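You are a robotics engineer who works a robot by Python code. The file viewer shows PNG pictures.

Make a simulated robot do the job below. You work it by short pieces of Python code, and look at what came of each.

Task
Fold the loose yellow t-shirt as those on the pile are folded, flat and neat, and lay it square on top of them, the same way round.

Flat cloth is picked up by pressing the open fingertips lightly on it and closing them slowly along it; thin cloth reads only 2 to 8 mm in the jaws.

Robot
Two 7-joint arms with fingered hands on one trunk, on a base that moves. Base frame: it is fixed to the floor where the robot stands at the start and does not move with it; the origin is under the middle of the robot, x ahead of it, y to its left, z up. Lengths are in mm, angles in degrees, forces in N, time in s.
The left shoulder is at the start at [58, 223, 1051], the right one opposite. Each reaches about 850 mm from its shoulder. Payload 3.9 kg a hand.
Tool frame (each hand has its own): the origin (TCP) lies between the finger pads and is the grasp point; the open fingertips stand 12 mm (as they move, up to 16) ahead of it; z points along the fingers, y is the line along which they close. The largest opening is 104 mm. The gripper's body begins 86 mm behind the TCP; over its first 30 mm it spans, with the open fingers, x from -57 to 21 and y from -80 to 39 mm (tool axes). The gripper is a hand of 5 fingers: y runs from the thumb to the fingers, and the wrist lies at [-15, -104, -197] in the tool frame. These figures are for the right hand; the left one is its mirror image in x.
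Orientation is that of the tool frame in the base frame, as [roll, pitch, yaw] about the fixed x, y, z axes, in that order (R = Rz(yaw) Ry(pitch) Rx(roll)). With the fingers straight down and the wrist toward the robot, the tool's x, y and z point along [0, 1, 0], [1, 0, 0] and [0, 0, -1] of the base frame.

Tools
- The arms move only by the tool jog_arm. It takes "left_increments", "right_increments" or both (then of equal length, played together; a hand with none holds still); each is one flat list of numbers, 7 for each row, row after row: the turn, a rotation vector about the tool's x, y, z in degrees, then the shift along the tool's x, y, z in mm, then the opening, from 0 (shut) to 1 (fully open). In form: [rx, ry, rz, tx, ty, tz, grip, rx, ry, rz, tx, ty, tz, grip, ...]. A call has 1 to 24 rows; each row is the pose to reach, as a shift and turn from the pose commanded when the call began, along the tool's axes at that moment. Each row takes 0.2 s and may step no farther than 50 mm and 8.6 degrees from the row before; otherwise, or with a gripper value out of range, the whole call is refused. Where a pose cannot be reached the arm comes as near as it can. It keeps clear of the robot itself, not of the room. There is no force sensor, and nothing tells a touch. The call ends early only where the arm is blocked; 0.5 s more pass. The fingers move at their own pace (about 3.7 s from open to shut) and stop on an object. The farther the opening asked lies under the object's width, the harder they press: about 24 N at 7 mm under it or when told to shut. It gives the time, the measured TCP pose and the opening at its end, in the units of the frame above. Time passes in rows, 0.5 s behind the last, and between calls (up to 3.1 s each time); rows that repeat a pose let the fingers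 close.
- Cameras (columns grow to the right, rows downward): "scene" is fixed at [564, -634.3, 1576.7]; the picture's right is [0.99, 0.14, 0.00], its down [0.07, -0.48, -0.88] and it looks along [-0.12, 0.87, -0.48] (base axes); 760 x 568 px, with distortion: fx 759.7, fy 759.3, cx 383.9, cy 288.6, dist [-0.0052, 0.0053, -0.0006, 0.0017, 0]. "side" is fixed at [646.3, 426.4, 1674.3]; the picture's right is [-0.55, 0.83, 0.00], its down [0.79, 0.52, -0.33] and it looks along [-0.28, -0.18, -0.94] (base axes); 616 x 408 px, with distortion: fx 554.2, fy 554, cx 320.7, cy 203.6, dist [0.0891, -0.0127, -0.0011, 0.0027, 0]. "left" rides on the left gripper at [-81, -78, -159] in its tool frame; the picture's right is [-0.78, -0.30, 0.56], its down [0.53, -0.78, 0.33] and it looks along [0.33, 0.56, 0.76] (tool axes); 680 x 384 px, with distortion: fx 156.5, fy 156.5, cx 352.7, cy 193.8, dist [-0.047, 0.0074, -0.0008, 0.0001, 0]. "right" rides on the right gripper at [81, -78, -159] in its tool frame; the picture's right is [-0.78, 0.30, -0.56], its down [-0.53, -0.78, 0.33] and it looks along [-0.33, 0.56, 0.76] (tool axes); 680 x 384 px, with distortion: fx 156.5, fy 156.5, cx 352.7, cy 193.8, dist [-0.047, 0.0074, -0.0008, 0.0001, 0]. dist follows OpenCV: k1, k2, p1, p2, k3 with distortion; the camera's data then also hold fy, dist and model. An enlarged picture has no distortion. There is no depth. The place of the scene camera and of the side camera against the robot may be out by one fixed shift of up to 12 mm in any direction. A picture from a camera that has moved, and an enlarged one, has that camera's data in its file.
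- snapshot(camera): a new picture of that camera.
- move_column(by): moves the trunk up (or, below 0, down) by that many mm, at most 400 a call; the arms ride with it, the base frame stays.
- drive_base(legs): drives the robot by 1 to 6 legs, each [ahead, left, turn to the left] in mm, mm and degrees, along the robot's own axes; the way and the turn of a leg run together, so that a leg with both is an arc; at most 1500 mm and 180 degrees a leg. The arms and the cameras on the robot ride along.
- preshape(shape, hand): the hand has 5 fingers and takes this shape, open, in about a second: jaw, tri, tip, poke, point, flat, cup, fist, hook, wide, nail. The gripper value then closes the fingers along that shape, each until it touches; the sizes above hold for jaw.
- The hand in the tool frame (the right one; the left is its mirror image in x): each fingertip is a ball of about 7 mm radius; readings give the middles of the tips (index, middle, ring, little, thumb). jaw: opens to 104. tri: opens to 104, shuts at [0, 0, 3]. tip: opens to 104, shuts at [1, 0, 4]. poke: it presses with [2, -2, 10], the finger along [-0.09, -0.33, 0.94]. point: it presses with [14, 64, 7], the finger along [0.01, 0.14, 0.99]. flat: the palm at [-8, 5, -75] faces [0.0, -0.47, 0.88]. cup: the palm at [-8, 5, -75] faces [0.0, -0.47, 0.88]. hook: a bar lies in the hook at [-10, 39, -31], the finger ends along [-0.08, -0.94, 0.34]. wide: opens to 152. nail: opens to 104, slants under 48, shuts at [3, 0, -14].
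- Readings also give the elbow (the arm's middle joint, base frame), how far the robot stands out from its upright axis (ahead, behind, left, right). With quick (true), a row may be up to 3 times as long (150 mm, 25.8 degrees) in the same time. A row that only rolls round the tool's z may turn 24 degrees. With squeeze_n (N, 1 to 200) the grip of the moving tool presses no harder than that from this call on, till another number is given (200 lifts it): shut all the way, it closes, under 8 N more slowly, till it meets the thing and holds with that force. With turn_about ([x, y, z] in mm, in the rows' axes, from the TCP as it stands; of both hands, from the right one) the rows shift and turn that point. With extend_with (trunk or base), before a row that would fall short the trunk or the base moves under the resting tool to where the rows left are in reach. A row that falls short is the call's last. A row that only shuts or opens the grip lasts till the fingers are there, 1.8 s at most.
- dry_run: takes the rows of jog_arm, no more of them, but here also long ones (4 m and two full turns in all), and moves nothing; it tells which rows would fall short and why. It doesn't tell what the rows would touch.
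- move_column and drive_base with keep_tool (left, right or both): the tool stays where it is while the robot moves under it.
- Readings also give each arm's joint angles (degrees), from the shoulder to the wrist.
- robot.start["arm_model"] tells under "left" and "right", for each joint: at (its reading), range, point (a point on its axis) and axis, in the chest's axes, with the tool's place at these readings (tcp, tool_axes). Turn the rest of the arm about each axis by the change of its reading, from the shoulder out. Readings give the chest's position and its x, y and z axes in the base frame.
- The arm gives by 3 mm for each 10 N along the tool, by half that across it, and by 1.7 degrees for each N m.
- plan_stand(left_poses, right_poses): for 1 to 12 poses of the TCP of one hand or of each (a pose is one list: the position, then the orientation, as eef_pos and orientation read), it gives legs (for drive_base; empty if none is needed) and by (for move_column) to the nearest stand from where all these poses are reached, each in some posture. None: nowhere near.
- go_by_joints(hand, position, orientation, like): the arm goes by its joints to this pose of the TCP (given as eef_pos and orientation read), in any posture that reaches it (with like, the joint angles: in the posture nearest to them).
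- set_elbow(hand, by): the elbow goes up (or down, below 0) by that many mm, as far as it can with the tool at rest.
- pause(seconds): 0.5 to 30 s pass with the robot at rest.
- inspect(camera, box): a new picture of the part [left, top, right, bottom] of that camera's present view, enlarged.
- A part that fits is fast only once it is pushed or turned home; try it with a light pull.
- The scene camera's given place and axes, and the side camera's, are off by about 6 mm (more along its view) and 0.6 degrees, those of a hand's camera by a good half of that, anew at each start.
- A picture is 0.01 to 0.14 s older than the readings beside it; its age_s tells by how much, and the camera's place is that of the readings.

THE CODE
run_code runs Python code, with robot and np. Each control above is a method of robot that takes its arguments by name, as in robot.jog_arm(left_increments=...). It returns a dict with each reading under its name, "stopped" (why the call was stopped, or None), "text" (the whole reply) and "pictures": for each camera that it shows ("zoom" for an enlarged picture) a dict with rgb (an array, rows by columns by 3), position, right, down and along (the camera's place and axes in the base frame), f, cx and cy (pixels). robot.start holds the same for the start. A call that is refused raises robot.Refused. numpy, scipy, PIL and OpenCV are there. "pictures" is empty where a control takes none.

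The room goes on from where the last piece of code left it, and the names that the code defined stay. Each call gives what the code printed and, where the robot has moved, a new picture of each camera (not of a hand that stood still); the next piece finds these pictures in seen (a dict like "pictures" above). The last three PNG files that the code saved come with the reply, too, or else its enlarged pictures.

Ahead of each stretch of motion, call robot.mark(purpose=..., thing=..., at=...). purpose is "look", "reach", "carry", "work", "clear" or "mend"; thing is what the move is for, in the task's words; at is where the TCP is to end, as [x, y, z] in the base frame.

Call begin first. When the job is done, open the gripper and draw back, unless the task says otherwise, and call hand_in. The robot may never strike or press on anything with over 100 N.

Request:
begin()

```text
The code runs in /workdir/runs/start0.
clock: 0.0
left_eef_pos: [341.6, 434.9, 1105.7]
left_orientation: [-180.0, 0.0, 90.1]
left_gripper_width: 103.6
left_shape: jaw
left_fingertips: [[-5.7, 57.9, 3.5], [10.7, 60.0, 3.9], [27.7, 60.1, -0.8], [43.3, 57.2, -19.3], [0.2, -59.2, 2.8]]
left_joint angles: [20.4, 91.3, 43.4, 112.8, 97.8, -105.4, 24.6]
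left_elbow: [68.0, 550.0, 1074.0]
right_eef_pos: [436.4, 20.4, 1042.5]
right_orientation: [-179.9, 0.1, 90.0]
right_gripper_width: 103.6
right_shape: jaw
right_fingertips: [[6.3, 57.6, 3.2], [-11.1, 58.9, 4.5], [-28.8, 59.0, 0.1], [-42.0, 57.8, -19.7], [-0.3, -59.2, 1.3]]
right_joint angles: [115.1, 13.6, -69.4, 108.2, -106.2, 110.2, -92.1]
right_elbow: [367.0, -282.1, 1144.0]
trunk travel left (down, up): [-175.0, 216.0]
robot x, y, heading: [-0.2, 2.0, 0.0]
stands out: [510.0, 420.0, 620.0, 340.0]
chest position: [19.3, 2.2, 1056.8]
chest axes: [[0.9859, -0.0003, -0.1675], [0.0, 1.0, -0.0021], [0.1675, 0.002, 0.9859]]
at 0 s; pictures: scene, right, left, side
```

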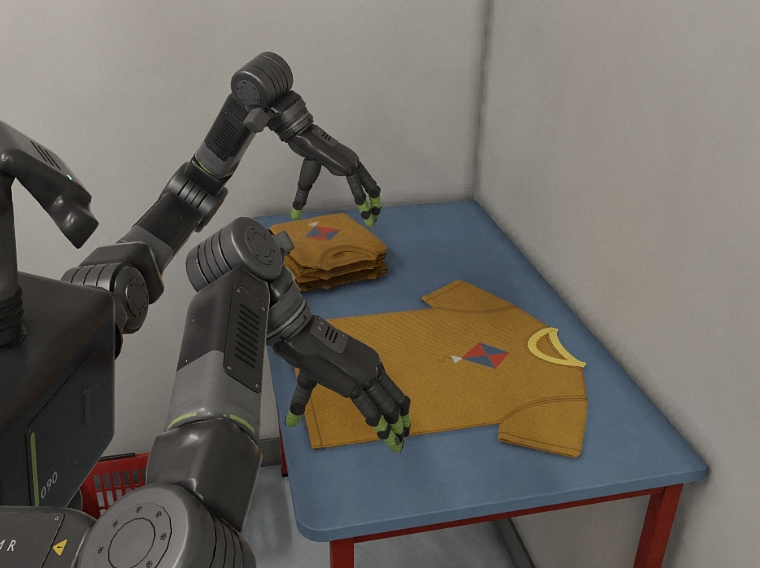

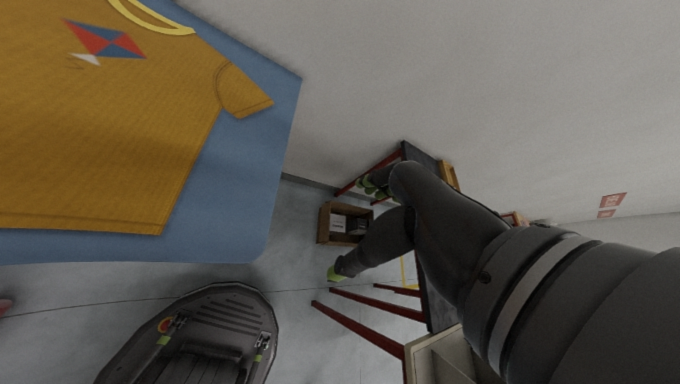

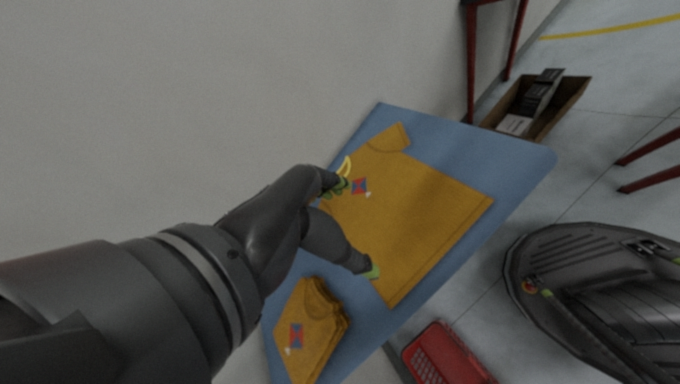

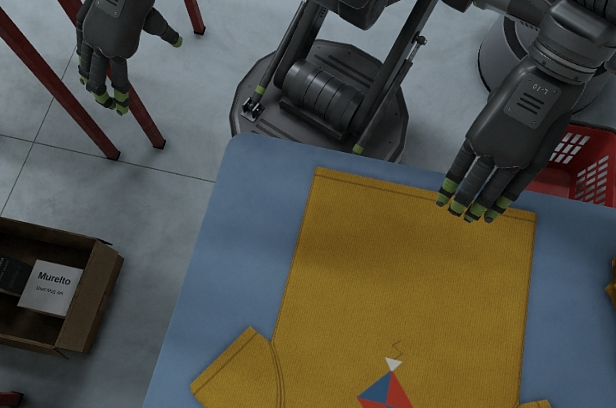

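```python
import json
print(robot.start.keys())
for k,v in robot.start['pictures'].items():
    print(k,{a:(b if a!='rgb' else b.shape) for a,b in v.items()})
print(robot.start['arm_model'])
r=robot.inspect(camera='scene',box=[260,190,410,310])
r2=robot.inspect(camera='scene',box=[400,260,620,470])
r3=robot.inspect(camera='left',box=[250,255,380,384])
```

```text
dict_keys(['stopped', 'text', 'clock', 'left_eef_pos', 'left_orientation', 'left_gripper_width', 'left_shape', 'left_fingertips', 'left_joint angles', 'left_elbow', 'right_eef_pos', 'right_orientation', 'right_gripper_width', 'right_shape', 'right_fingertips', 'right_joint angles', 'right_elbow', 'trunk travel left (down, up)', 'robot x, y, heading', 'stands out', 'chest position', 'chest axes', 'pictures', 'arm_model'])
scene {'position': array([ 564. , -634.3, 1576.7]), 'right': array([0.9902, 0.1398, 0.    ]), 'down': array([ 0.0674, -0.4774, -0.8761]), 'along': array([-0.1225,  0.8675, -0.4821]), 'f': 759.7, 'cx': 383.9, 'cy': 288.6, 'fy': 759.3, 'dist': array([-0.0052,  0.0053, -0.0006,  0.0017,  0.    ]), 'model': 'radial', 'age_s': 0.022, 'rgb': (568, 760, 3)}
right {'position': array([ 357.8,  102.7, 1200.6]), 'right': array([ 0.2963, -0.7759,  0.557 ]), 'down': array([-0.777 , -0.535 , -0.3317]), 'along': array([ 0.5554, -0.3346, -0.7613]), 'f': 156.5, 'cx': 352.7, 'cy': 193.8, 'fy': 156.5, 'dist': array([-0.047 ,  0.0074, -0.0008,  0.0001,  0.    ]), 'model': 'radial', 'age_s': 0.042, 'rgb': (384, 680, 3)}
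left {'position': array([ 263.5,  352.9, 1264.9]), 'right': array([-0.2934, -0.7763, -0.5579]), 'down': array([-0.7778,  0.5331, -0.3328]), 'along': array([ 0.5558,  0.3363, -0.7603]), 'f': 156.5, 'cx': 352.7, 'cy': 193.8, 'fy': 156.5, 'dist': array([-0.047 ,  0.0074, -0.0008,  0.0001,  0.    ]), 'model': 'radial', 'age_s': 0.031, 'rgb': (384, 680, 3)}
side {'position': array([ 646.3,  426.4, 1674.3]), 'right': array([-0.551 ,  0.8345,  0.    ]), 'down': array([ 0.7871,  0.5196, -0.3324]), 'along': array([-0.2774, -0.1831, -0.9431]), 'f': 554.2, 'cx': 320.7, 'cy': 203.6, 'fy': 554.0, 'dist': array([ 0.0891, -0.0127, -0.0011,  0.0027,  0.    ]), 'model': 'radial', 'age_s': 0.038, 'rgb': (408, 616, 3)}
{'left': {'at': [20.43, 91.31, 43.43, 112.8, 97.78, -105.39, 24.64], 'range': [[-66.0, 170.0], [-23.0, 147.0], [-147.0, 147.0], [2.0, 144.0], [-164.0, 164.0], [-115.0, 115.0], [-172.0, 172.0]], 'point': [[38.8, 151.4, 0.8], [38.8, 220.9, 0.9], [38.0, 319.1, 3.2], [44.9, 548.0, 26.6], [87.7, 527.3, 113.2], [171.7, 444.4, 281.5], [211.8, 444.6, 243.8]], 'axis': [[0.0003, -1.0, -0.002], [0.9368, -0.0004, 0.3499], [0.0083, -0.9997, -0.0234], [0.898, 0.0178, -0.4396], [-0.4087, 0.4034, -0.8187], [-0.2828, -0.9089, -0.3066], [-0.7282, -0.0046, 0.6854]], 'slides': [False, False, False, False, False, False, False], 'tcp': [308.1, 430.4, 104.7], 'tool_axes': [[-0.0031, 1.0, 0.0033], [0.9856, 0.0025, 0.1691], [0.1691, 0.0038, -0.9856]]}, 'right': {'at': [115.09, 13.56, -69.43, 108.17, -106.17, 110.19, -92.07], 'range': [[-66.0, 170.0], [-23.0, 147.0], [-147.0, 147.0], [2.0, 144.0], [-164.0, 164.0], [-115.0, 115.0], [-172.0, 172.0]], 'point': [[39.0, -155.7, 0.2], [39.0, -225.2, 0.0], [125.5, -248.3, 40.6], [328.3, -284.0, 143.5], [323.3, -192.1, 179.4], [276.4, 0.6, 233.7], [316.4, 0.7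, 195.9]], 'axis': [[0.0003, -1.0, -0.002], [0.4249, 0.002, -0.9052], [0.8801, -0.235, 0.4126], [-0.4722, -0.3433, 0.8119], [-0.2277, 0.9373, 0.2639], [-0.6863, 0.0377, -0.7263], [0.7269, 0.0017, -0.6868]], 'slides': [False, False, False, False, False, False, False], 'tcp': [412.4, 16.1, 56.7], 'tool_axes': [[-0.0002, 1.0, 0.0023], [0.9859, -0.0002, 0.1672], [0.1672, 0.0023, -0.9859]]}}
at 0 s; pictures: 002_zoom.png, 003_zoom.png, 004_zoom.png
```

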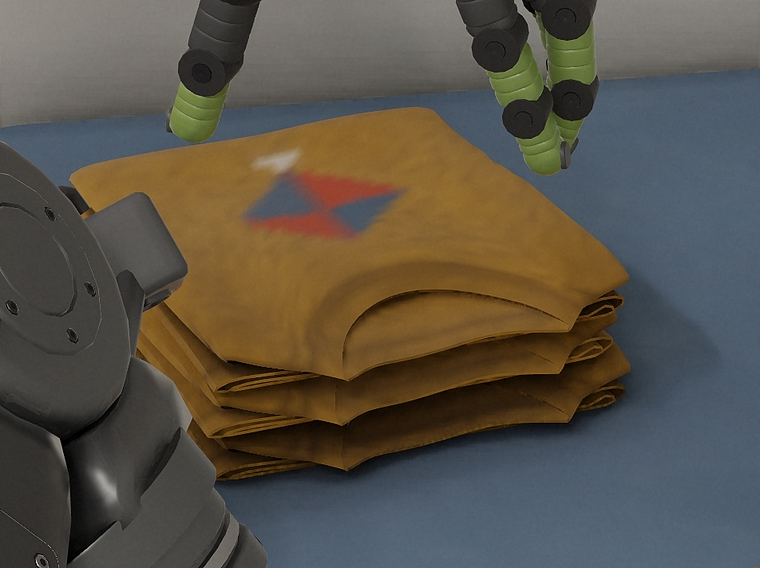

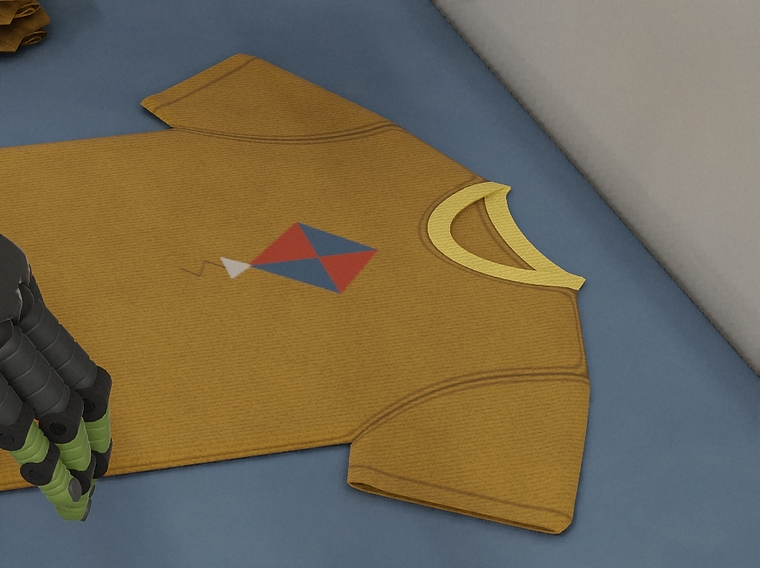

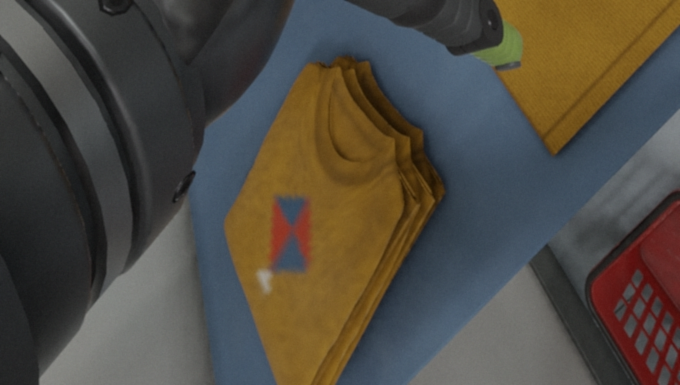

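```python
import cv2
from PIL import Image
P0=robot.start['pictures']
def ray(c,u,v):
    K=np.array([[c['f'],0,c['cx']],[0,c.get('fy',c['f']),c['cy']],[0,0,1]])
    d=c.get('dist',None)
    if d is None: d=np.zeros(5)
    p=cv2.undistortPointsIter(np.array([[[u,v]]],float),K,np.array(d,float),None,None,(cv2.TERM_CRITERIA_COUNT|cv2.TERM_CRITERIA_EPS,100,1e-9))[0,0]
    r=np.array(c['right'])*p[0]+np.array(c['down'])*p[1]+np.array(c['along'])
    return np.array(c['position'],float),r/np.linalg.norm(r)
def onz(c,u,v,z):
    o,r=ray(c,u,v); return o+r*(z-o[2])/r[2]
def tri(*obs):
    A=np.zeros((3,3));b=np.zeros(3);R=[]
    for c,u,v in obs:
        o,r=ray(c,u,v);M=np.eye(3)-np.outer(r,r);A+=M;b+=M@o;R.append((o,M))
    p=np.linalg.solve(A,b)
    return p.round(1),[round(float(np.linalg.norm(M@(p-o))),1) for o,M in R]
def proj(c,P):
    P=np.atleast_2d(np.array(P,float))-np.array(c['position'])
    X=P@np.array(c['right']);Y=P@np.array(c['down']);Z=P@np.array(c['along'])
    x=X/Z;y=Y/Z
    d=c.get('dist',None)
    if d is not None:
        k1,k2,p1,p2,k3=d;r2=x*x+y*y;s=1+k1*r2+k2*r2**2+k3*r2**3
        x,y=x*s+2*p1*x*y+p2*(r2+2*x*x),y*s+p1*(r2+2*y*y)+2*p2*x*y
    return np.stack([c['f']*x+c['cx'],c.get('fy',c['f'])*y+c['cy']],1)
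S,D,L,Rr=P0['scene'],P0['side'],P0['left'],P0['right']
print('hem right',tri((S,312,448),(D,316,167),(Rr,162,235),(L,494,201)))
print('hem right',tri((S,312,448),(D,316,167)))
print('hem left',tri((D,535,212),(L,391,309)))
print('sleeve r low',tri((S,499,439),(D,251,326),(Rr,238,119),(L,410,144)))
print('sleeve r low',tri((S,499,439),(D,251,326)))
print('sleeve r top',tri((S,578,457),(D,190,386),(Rr,274,103),(L,401,122)))
print('sleeve r top',tri((S,578,457),(D,190,386)))
print('kite tail',tri((S,463,358),(D,391,371),(Rr,98,60)))
print('kite tail',tri((S,463,358),(D,391,371)))
print('table corner far right',tri((S,708,468),(Rr,303,79),(L,379,102)))
for n in P0: Image.fromarray(P0[n]['rgb']).resize((P0[n]['rgb'].shape[1]*2,P0[n]['rgb'].shape[0]*2),Image.LANCZOS).save(f'{n}2.png')
```

```text
hem right (array([343.4, 223.8, 821.9]), [9.3, 5.7, 4.8, 5.6])
hem right (array([340.2, 218.3, 821.4]), [5.2, 5.2])
hem left (array([224.7, 553.8, 836.1]), [1.9, 1.9])
sleeve r low (array([616.1, 286.4, 825.8]), [8.8, 4.8, 6.2, 5.1])
sleeve r low (array([613.9, 280.9, 820.8]), [2.9, 2.9])
sleeve r top (array([730.9, 263. , 824.8]), [8.3, 5.6, 9.2, 2.9])
sleeve r top (array([730. , 257.2, 820.5]), [3.6, 3.6])
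kite tail (array([551.2, 490.5, 826.8]), [6.2, 5.2, 4.9])
kite tail (array([551. , 489.8, 822.3]), [4.8, 4.8])
table corner far right (array([918.4, 273.9, 819.4]), [9.8, 8.0, 2.3])
at 0 s; pictures: right2.png, left2.png, side2.png
```

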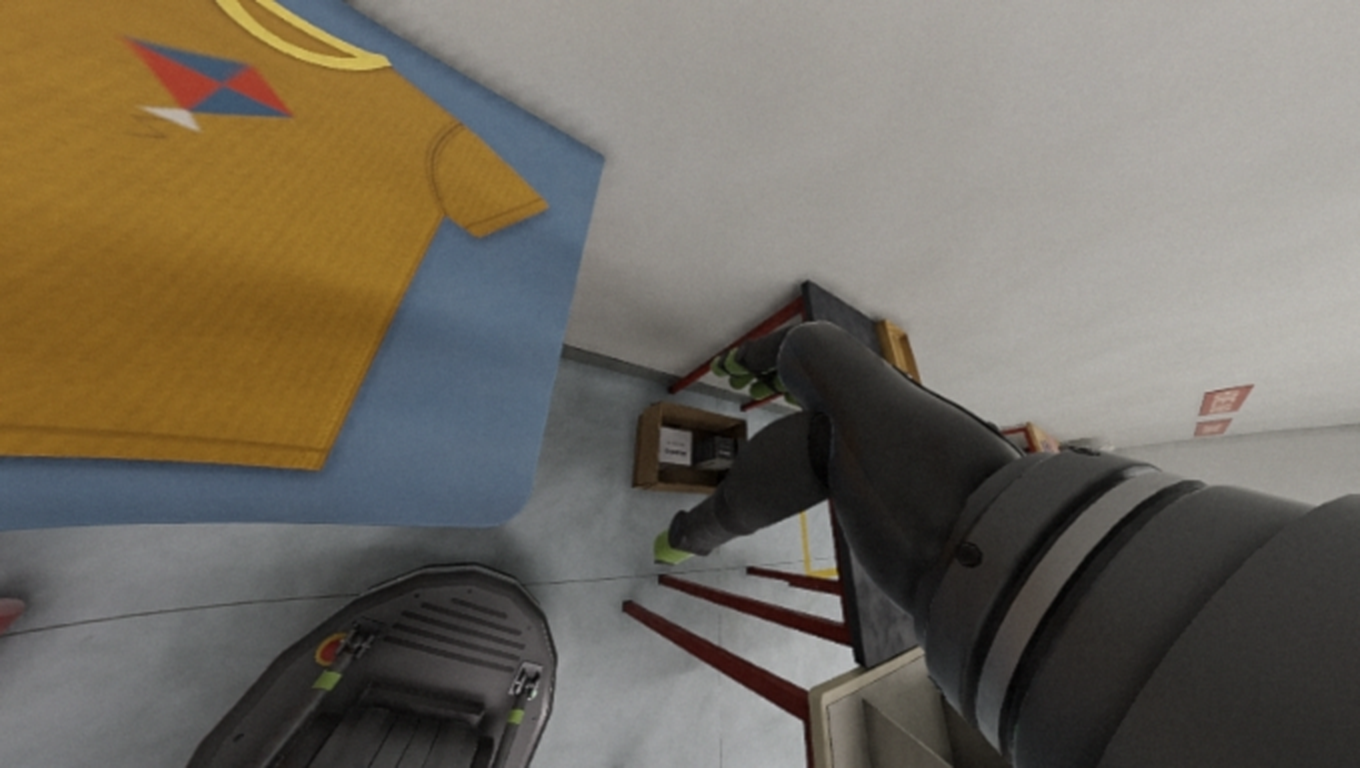

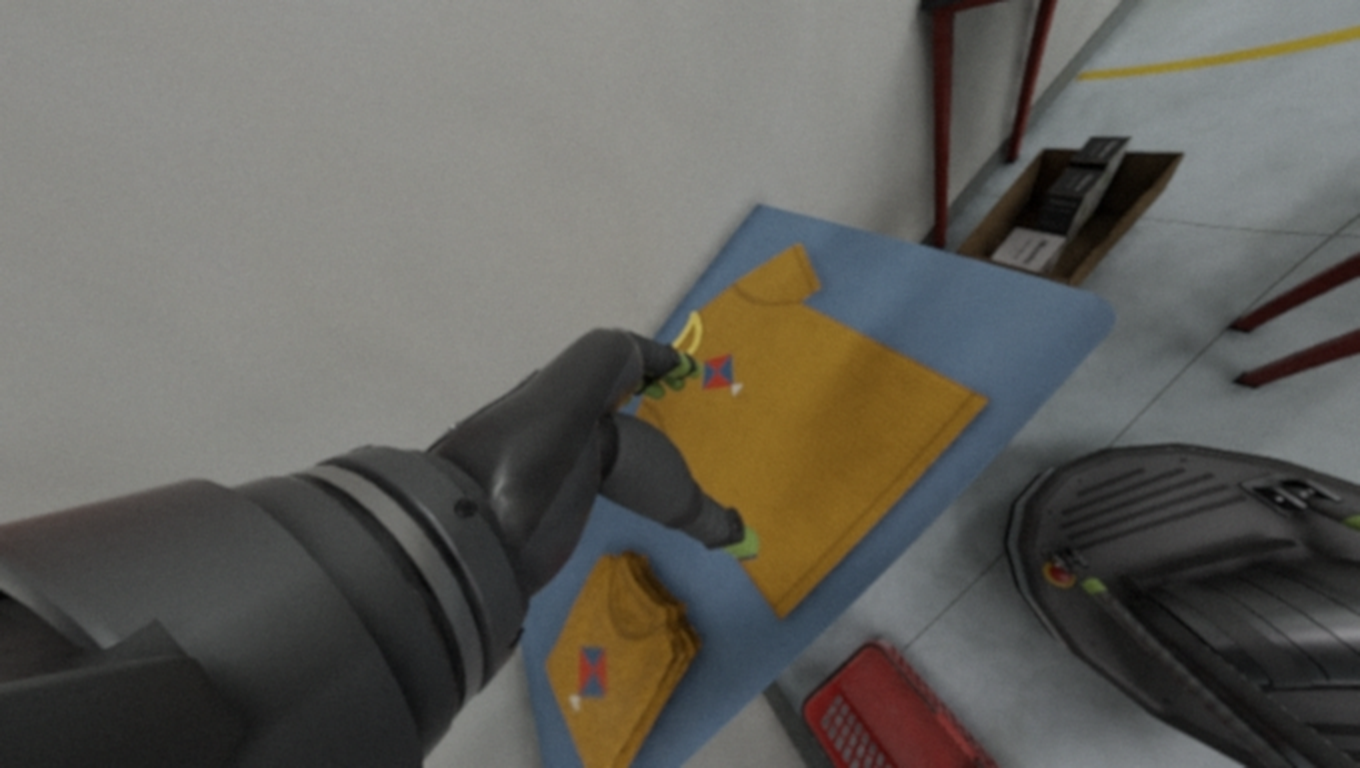

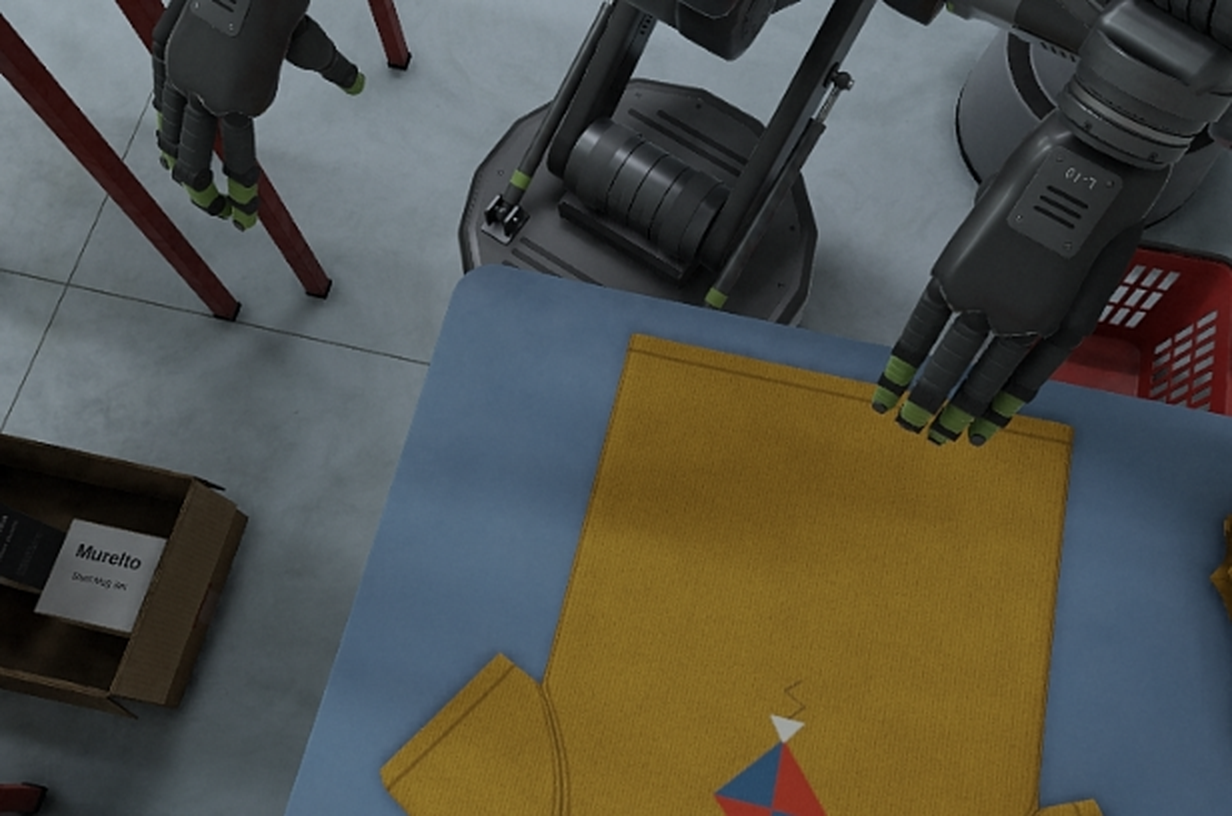

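```python
from PIL import ImageDraw
def ortho(c,z,xr=(0,1000),yr=(0,1300),s=1.0,T=None,grid=100):
    # image: up = +x, left = +y ; T=(origin, angle) frame
    xs=np.arange(xr[1],xr[0],-1/s);ys=np.arange(yr[1],yr[0],-1/s)
    X,Y=np.meshgrid(xs,ys,indexing='ij')
    if T is not None:
        o,a=T;ca,sa=np.cos(np.radians(a)),np.sin(np.radians(a))
        X,Y=o[0]+ca*X-sa*Y,o[1]+sa*X+ca*Y
    P=np.stack([X.ravel(),Y.ravel(),np.full(X.size,z)],1)
    uv=proj(c,P)
    Z=(P-np.array(c['position']))@np.array(c['along'])
    Q=(P-np.array(c['position']));rr=np.linalg.norm(Q,axis=1)
    uv[Z<0.35*rr]=-10
    im=cv2.remap(c['rgb'],uv[:,0].reshape(X.shape).astype(np.float32),uv[:,1].reshape(X.shape).astype(np.float32),cv2.INTER_CUBIC)
    im=Image.fromarray(im);d=ImageDraw.Draw(im,'RGBA')
    if grid:
        for x in range(int(np.ceil(xr[0]/grid))*grid,xr[1]+1,grid):
            d.line([(0,(xr[1]-x)*s),(im.size[0],(xr[1]-x)*s)],fill=(255,255,255,70));d.text((2,(xr[1]-x)*s),str(x),fill=(255,255,255,255))
        for y in range(int(np.ceil(yr[0]/grid))*grid,yr[1]+1,grid):
            d.line([((yr[1]-y)*s,0),((yr[1]-y)*s,im.size[1])],fill=(255,255,255,70));d.text(((yr[1]-y)*s+2,2),str(y),fill=(255,255,255,255))
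    return im
ortho(S,822,xr=(-100,1000),yr=(0,1400),s=0.9).save('a.png')
ortho(D,822,xr=(-100,1000),yr=(0,1400),s=0.9).save('b.png')
ortho(L,822,xr=(-100,1000),yr=(0,1400),s=0.9).save('c.png')
```

```text
at 0 s; pictures: a.png, b.png, c.png
```

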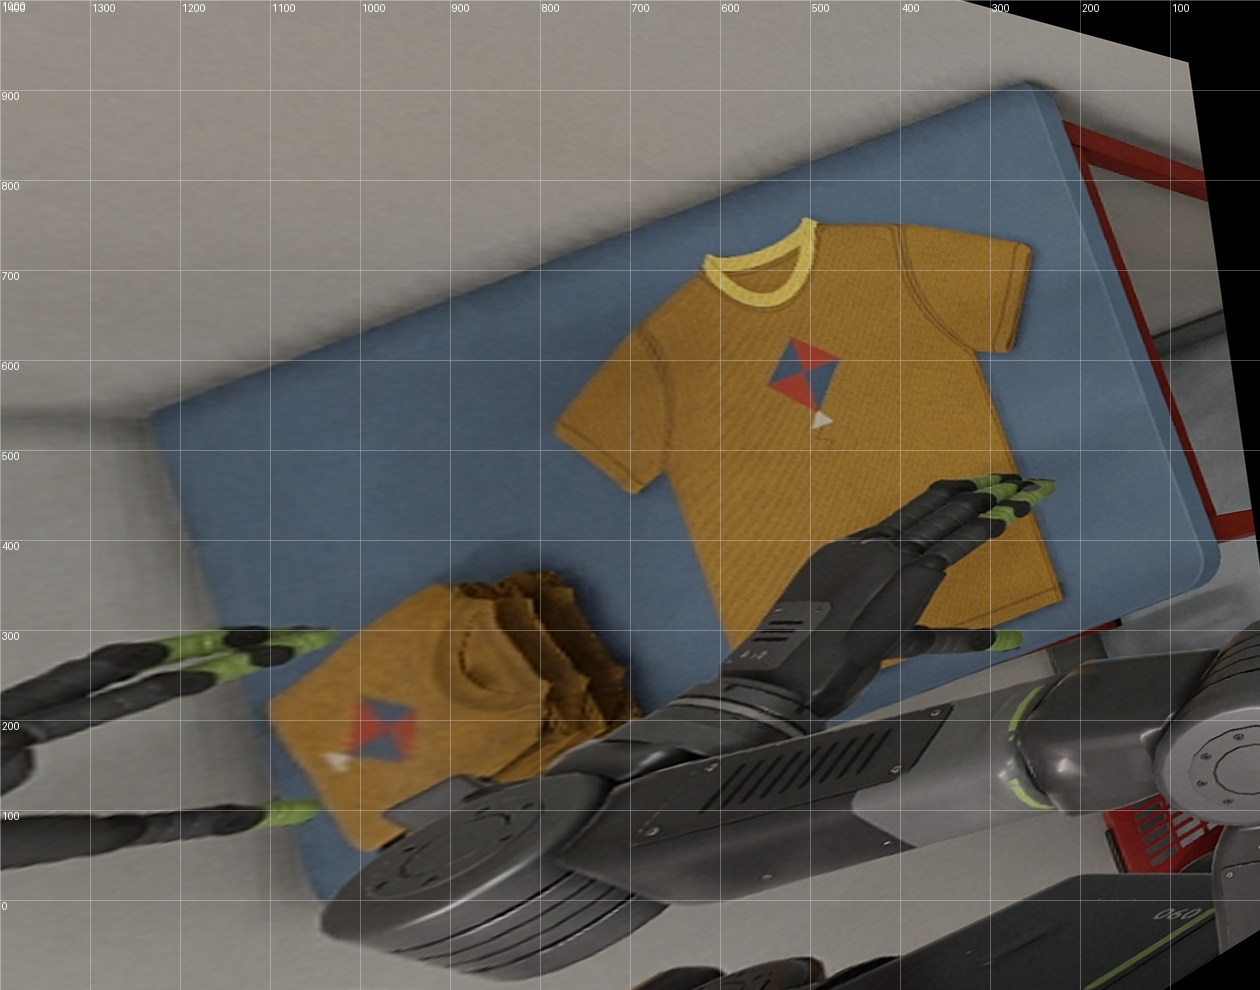

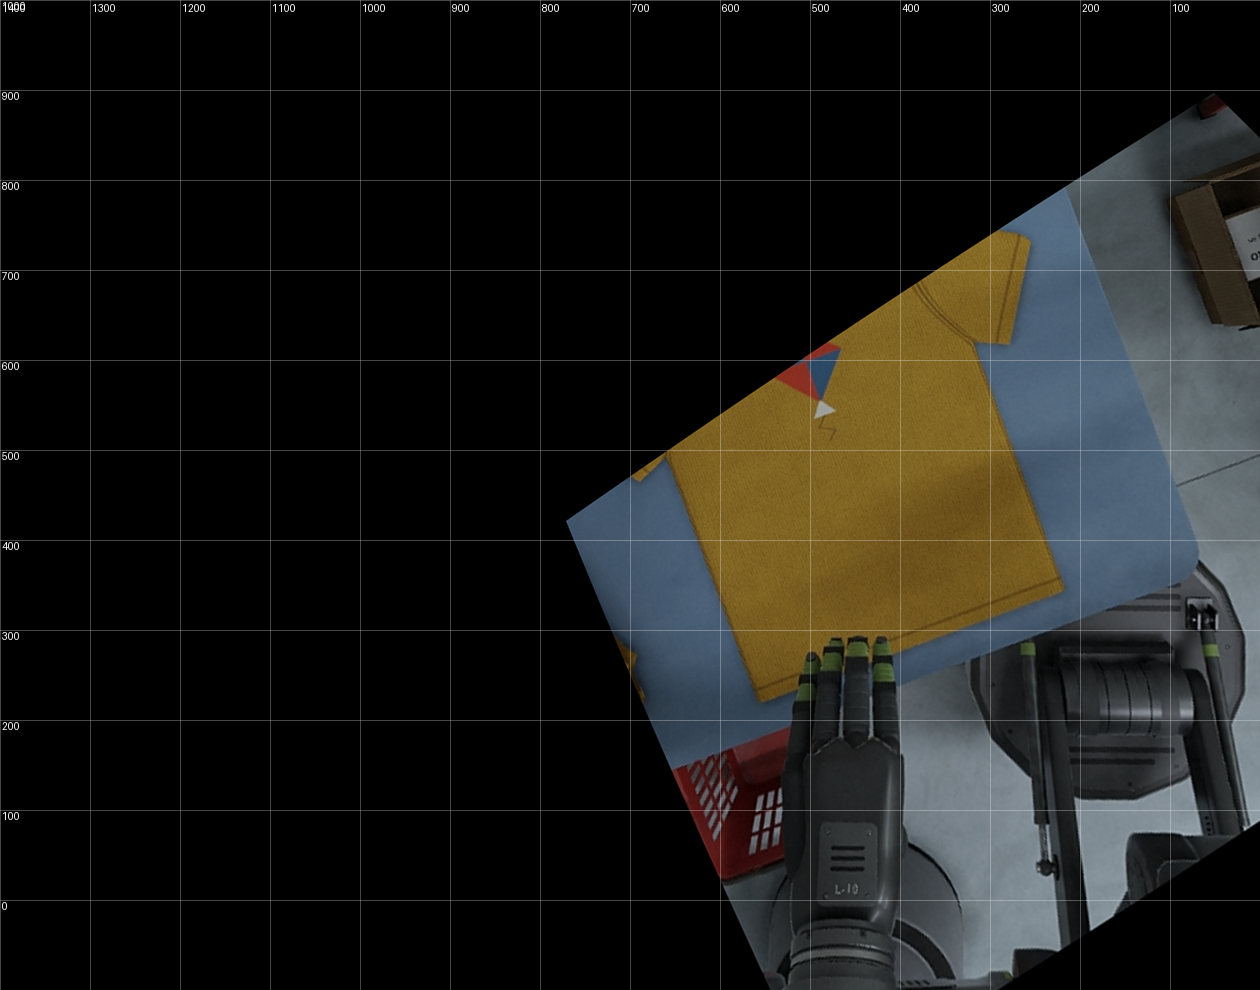

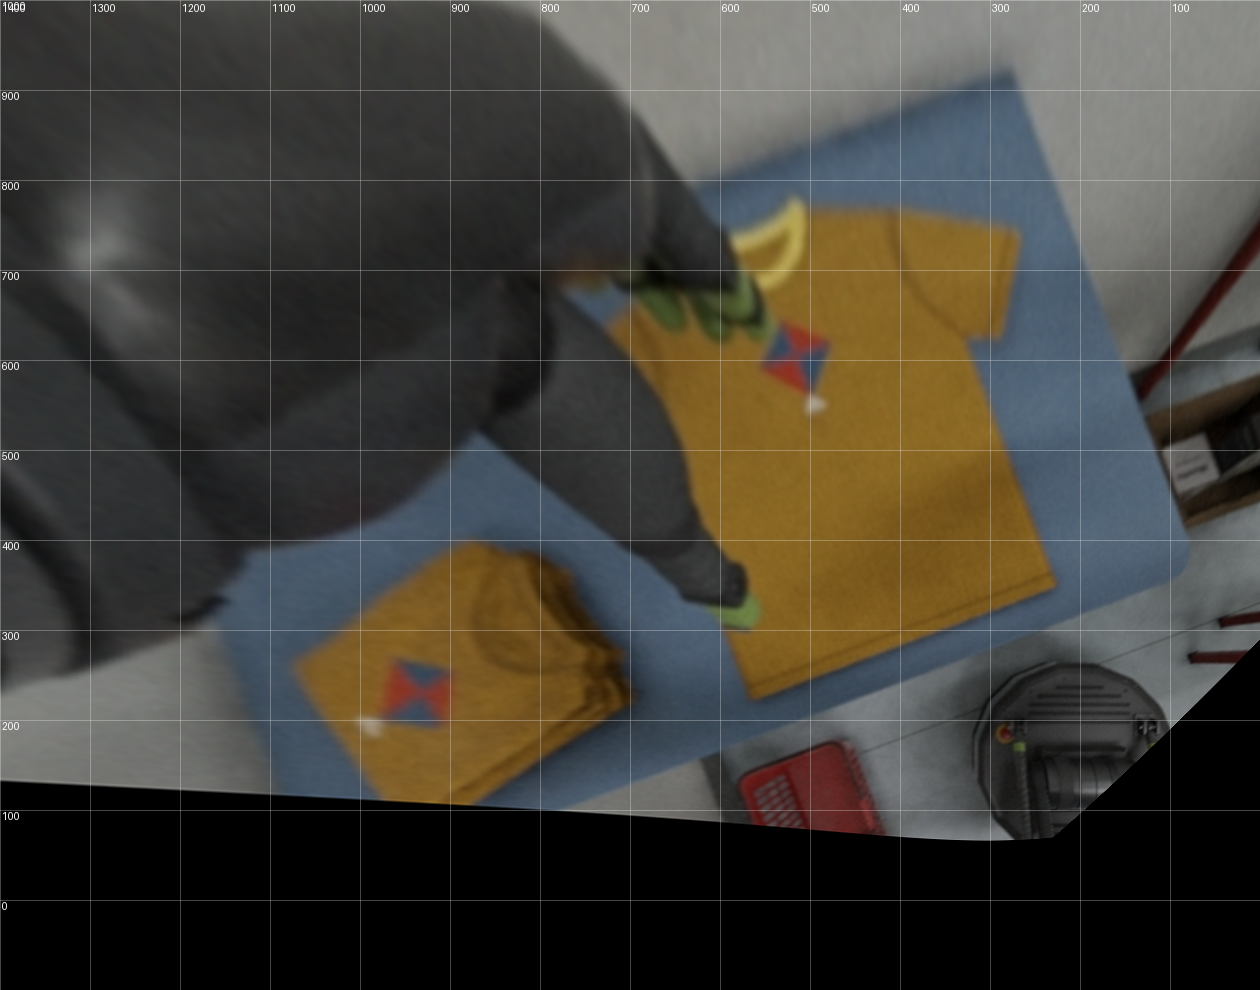

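```python
z1=robot.inspect(camera='scene',box=[335,235,405,290])['pictures']['zoom']
z2=robot.inspect(camera='scene',box=[275,245,345,300])['pictures']['zoom']
z3=robot.inspect(camera='left',box=[285,295,365,384])['pictures']['zoom']
print({a:b for a,b in z1.items() if a!='rgb'})
def enh(c,g=0.6,sc=1.5):
    im=(255*(c['rgb']/255.)**g).astype(np.uint8)
    return Image.fromarray(im).resize((int(im.shape[1]*sc),int(im.shape[0]*sc)),Image.LANCZOS)
enh(z1).save('a.png');enh(z2).save('b.png');enh(z3).save('c.png')
```

```text
{'position': array([ 564. , -634.3, 1576.7]), 'right': array([0.9902, 0.1398, 0.    ]), 'down': array([ 0.0674, -0.4774, -0.8761]), 'along': array([-0.1225,  0.8675, -0.4821]), 'f': 7844.2, 'cx': 523.4, 'cy': 554.0, 'age_s': 0.022}
at 0 s; pictures: a.png, b.png, c.png
```

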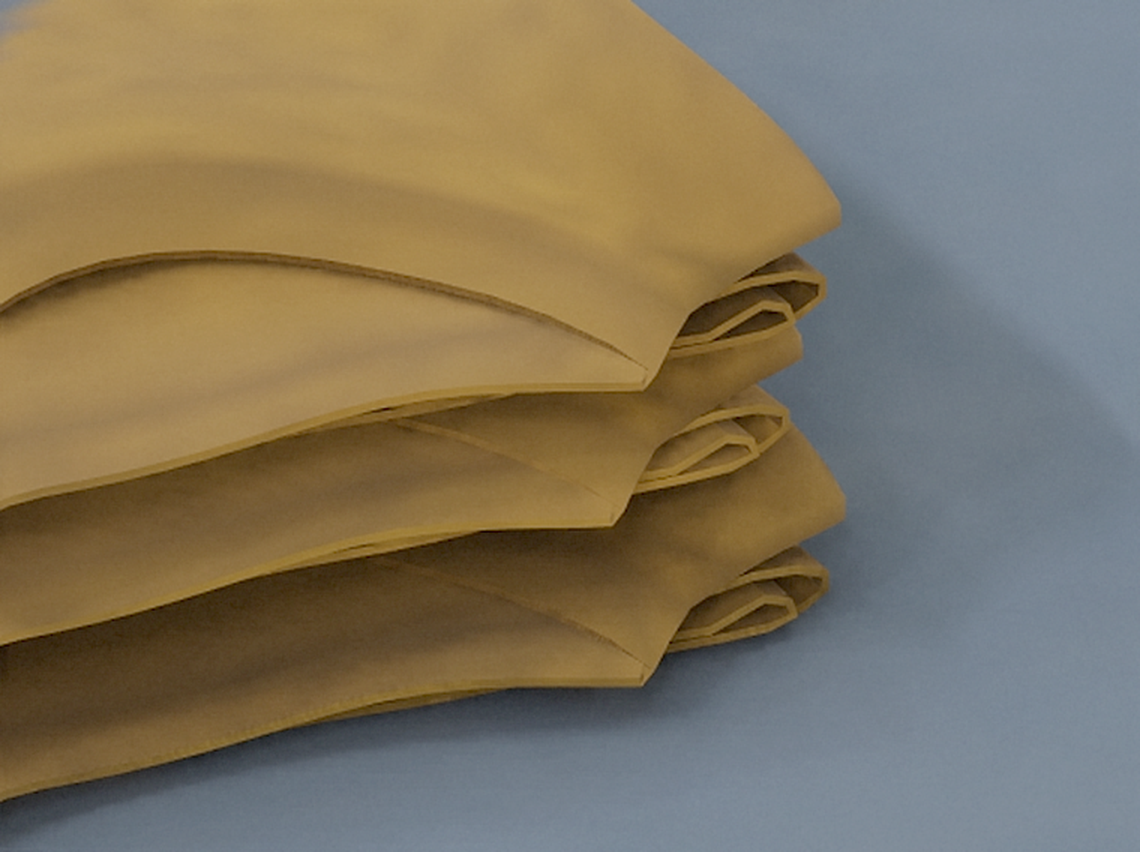

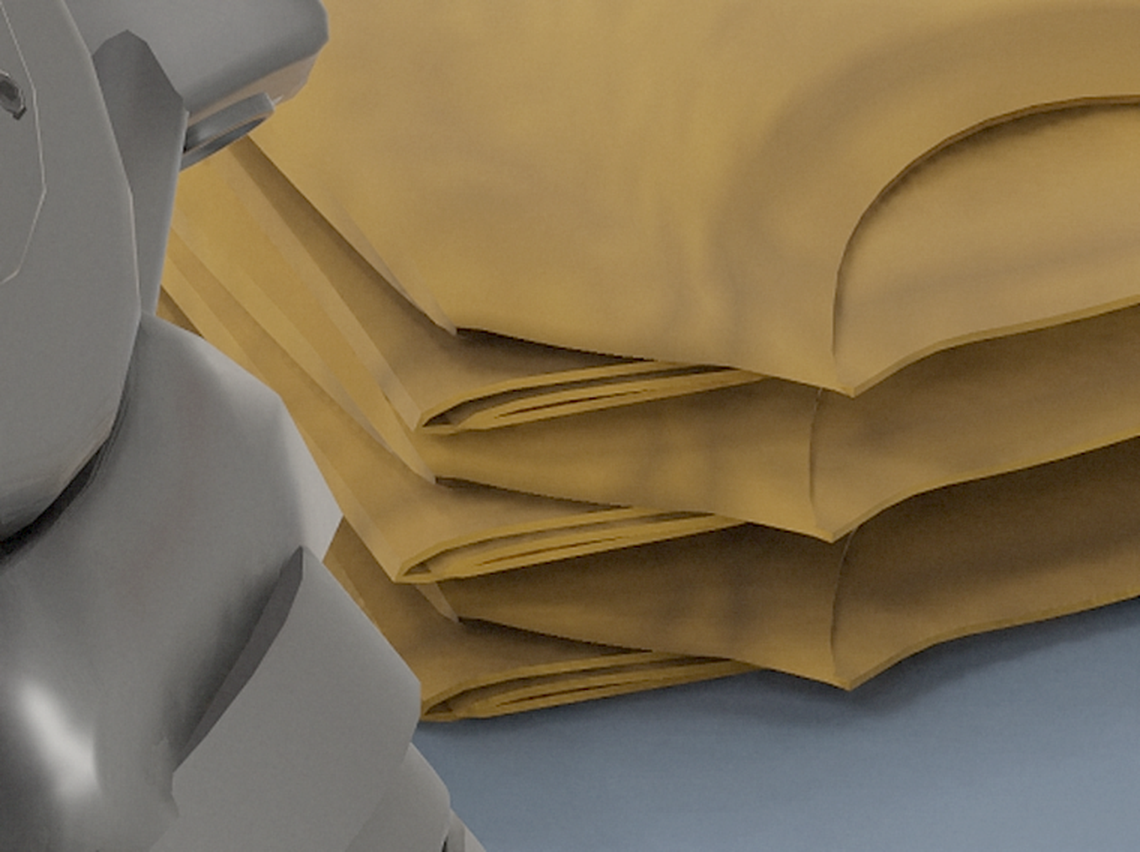

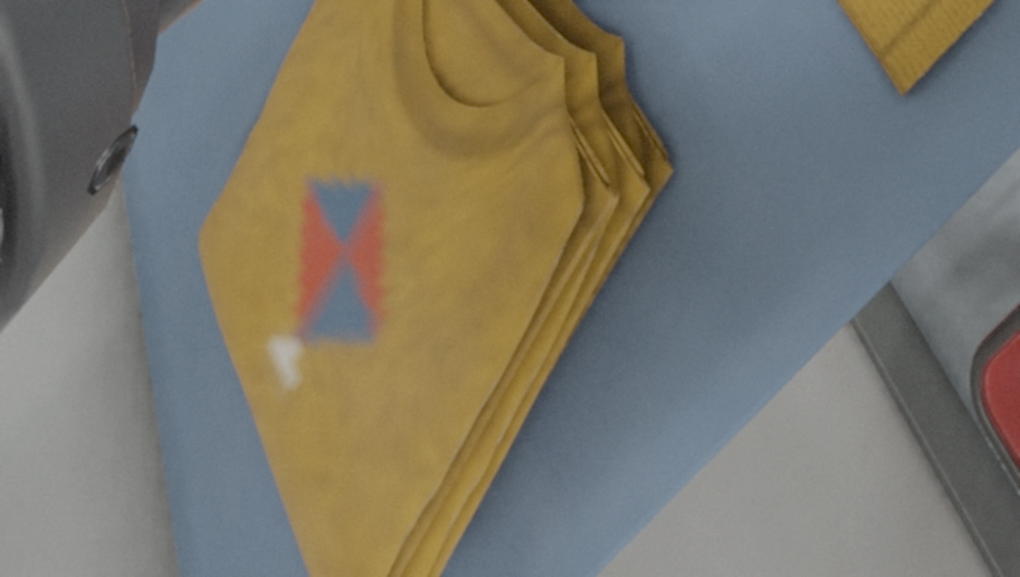

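```python
Zs=r['pictures']['zoom'];Zl=r3['pictures']['zoom'];Zs2=r2['pictures']['zoom']
pts={'fold far':((425,108),(225,222)),'collar near':((347,380),(393,138)),'collar far':((570,331),(333,67)),'shoulder near':((228,362),(404,205)),'shoulder far':((628,280),(310,65)),'kite':((330,210),(292,234)),'collar near bottom':((346,470),(424,130))}
for k,(a,b) in pts.items(): print(k,tri((Zs,*a),(Zl,*b)))
TF=((367,55),20.5)
ortho(Zs,880,xr=(0,400),yr=(600,1100),s=2,T=TF,grid=50).save('a.png')
ortho(L,880,xr=(0,400),yr=(600,1100),s=2,T=TF,grid=50).save('b.png')
ortho(S,822,xr=(-100,700),yr=(-100,1150),s=1,T=TF,grid=50).save('c.png')
```

```text
fold far (array([257.4, 928.1, 902.6]), [6.1, 6.1])
collar near (array([270.5, 692.4, 877.5]), [8.0, 8.0])
collar far (array([356.3, 756.1, 878.4]), [9.7, 9.7])
shoulder near (array([219. , 692.7, 880.7]), [7.5, 7.5])
shoulder far (array([373.1, 793.1, 883.1]), [4.9, 4.9])
kite (array([227.1, 848.9, 881.2]), [4.9, 4.9])
collar near bottom (array([269.1, 687. , 835.8]), [7.1, 7.1])
at 0 s; pictures: a.png, b.png, c.png
```

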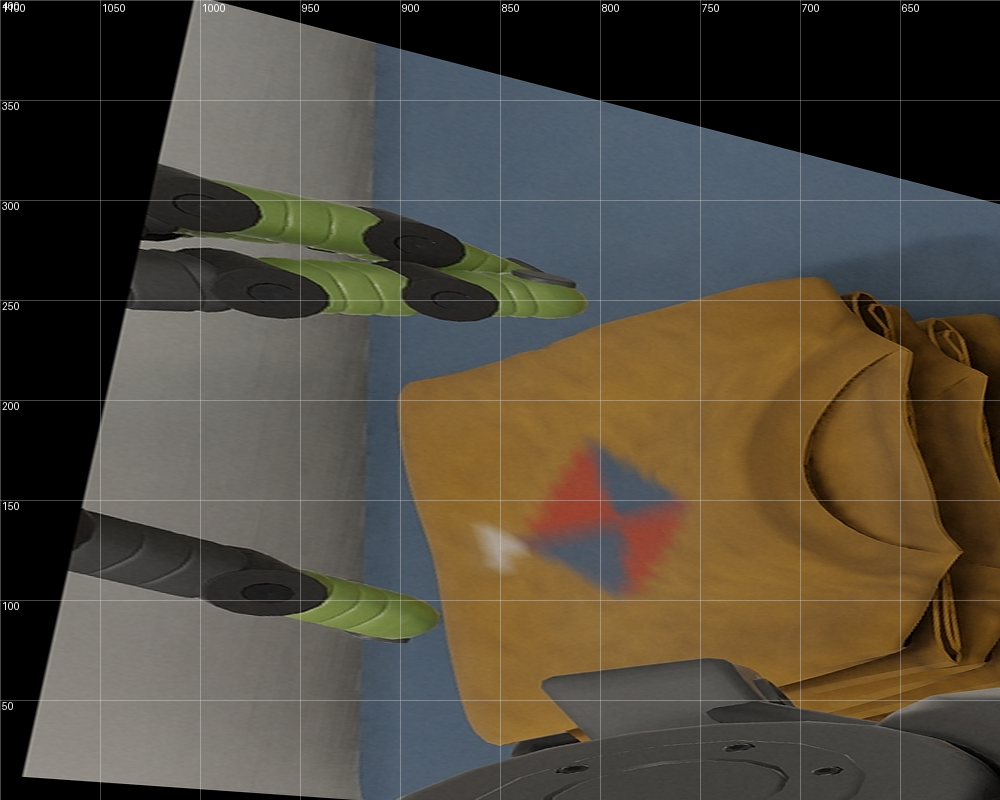

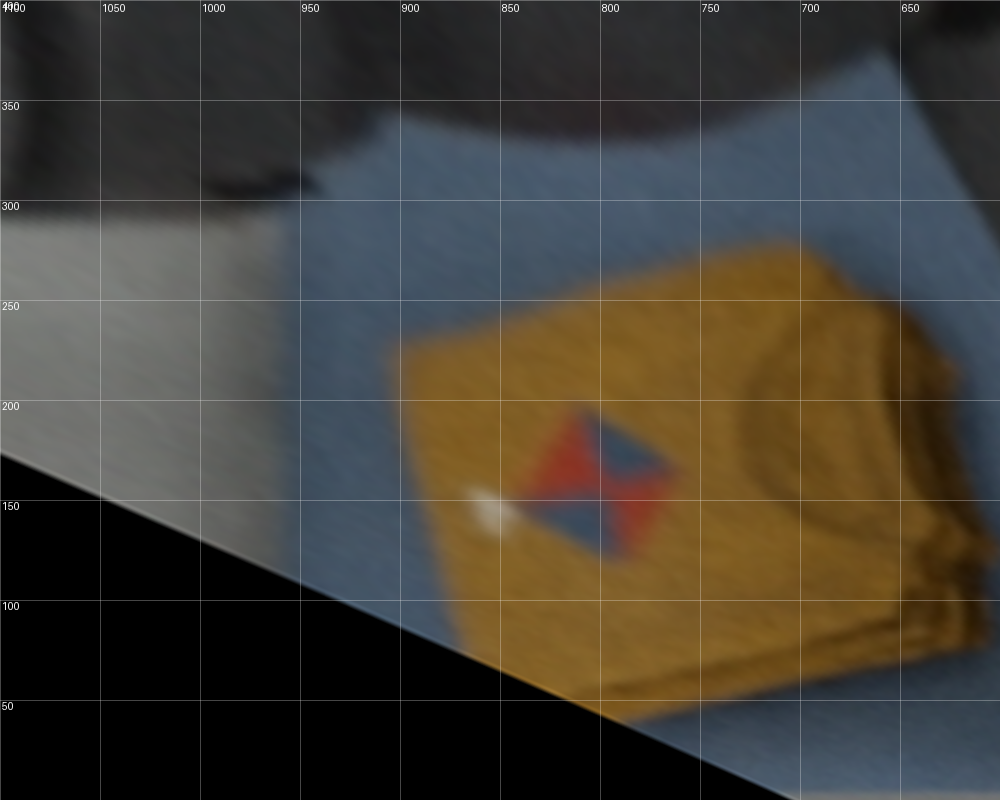

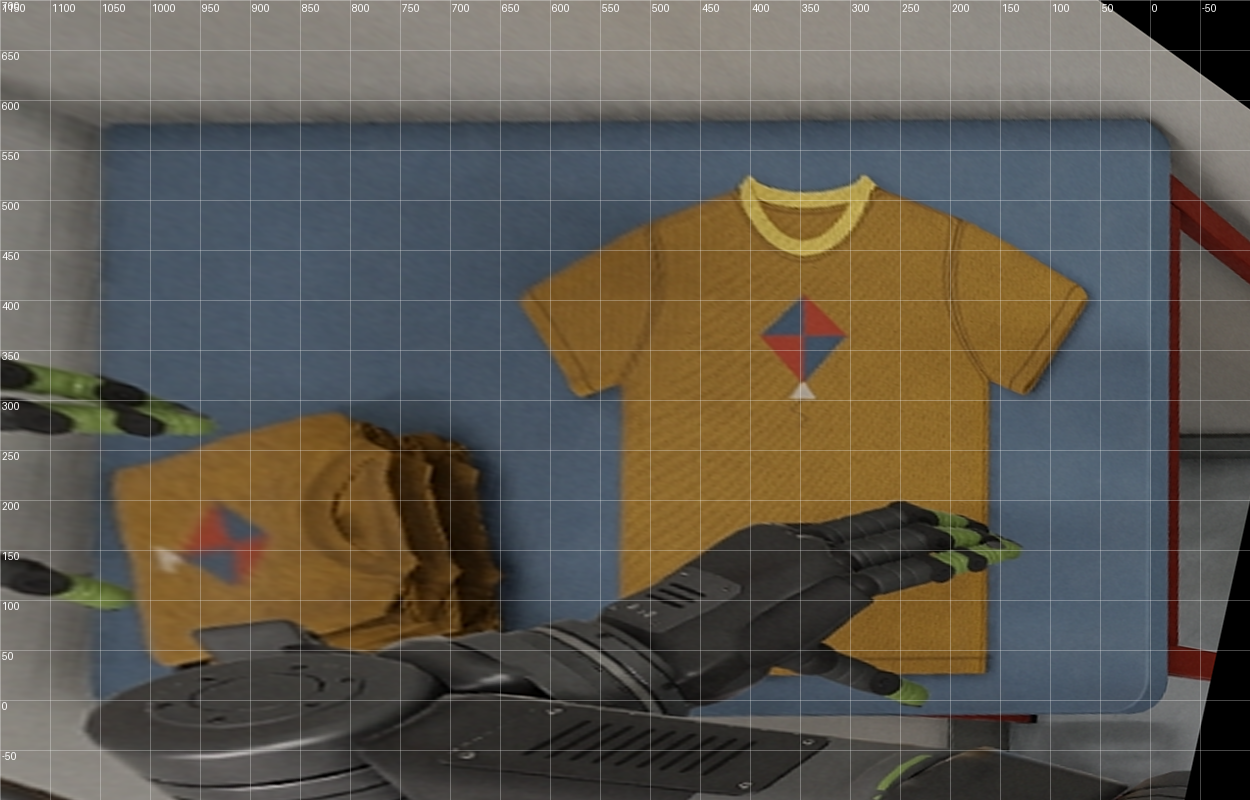

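```python
ca,sa=np.cos(np.radians(20.5)),np.sin(np.radians(20.5))
def T2B(a,b,z=0): return np.array([367+ca*a-sa*b,55+sa*a+ca*b,z],float)
def B2T(p): 
    x,y=p[0]-367,p[1]-55
    return np.array([ca*x+sa*y,-sa*x+ca*y]+list(p[2:]))
ortho(D,0,xr=(-1000,600),yr=(-500,1300),s=0.6,T=TF,grid=100).save('a.png')
ortho(L,0,xr=(-1000,600),yr=(-500,1300),s=0.6,T=TF,grid=100).save('b.png')
zz=robot.inspect(camera='side',box=[420,0,616,220])['pictures']['zoom'];enh(zz).save('c.png')
print(B2T([0,0,0]))
```

```text
[-363.02009942   77.00913851    0.        ]
at 0 s; pictures: a.png, b.png, c.png
```

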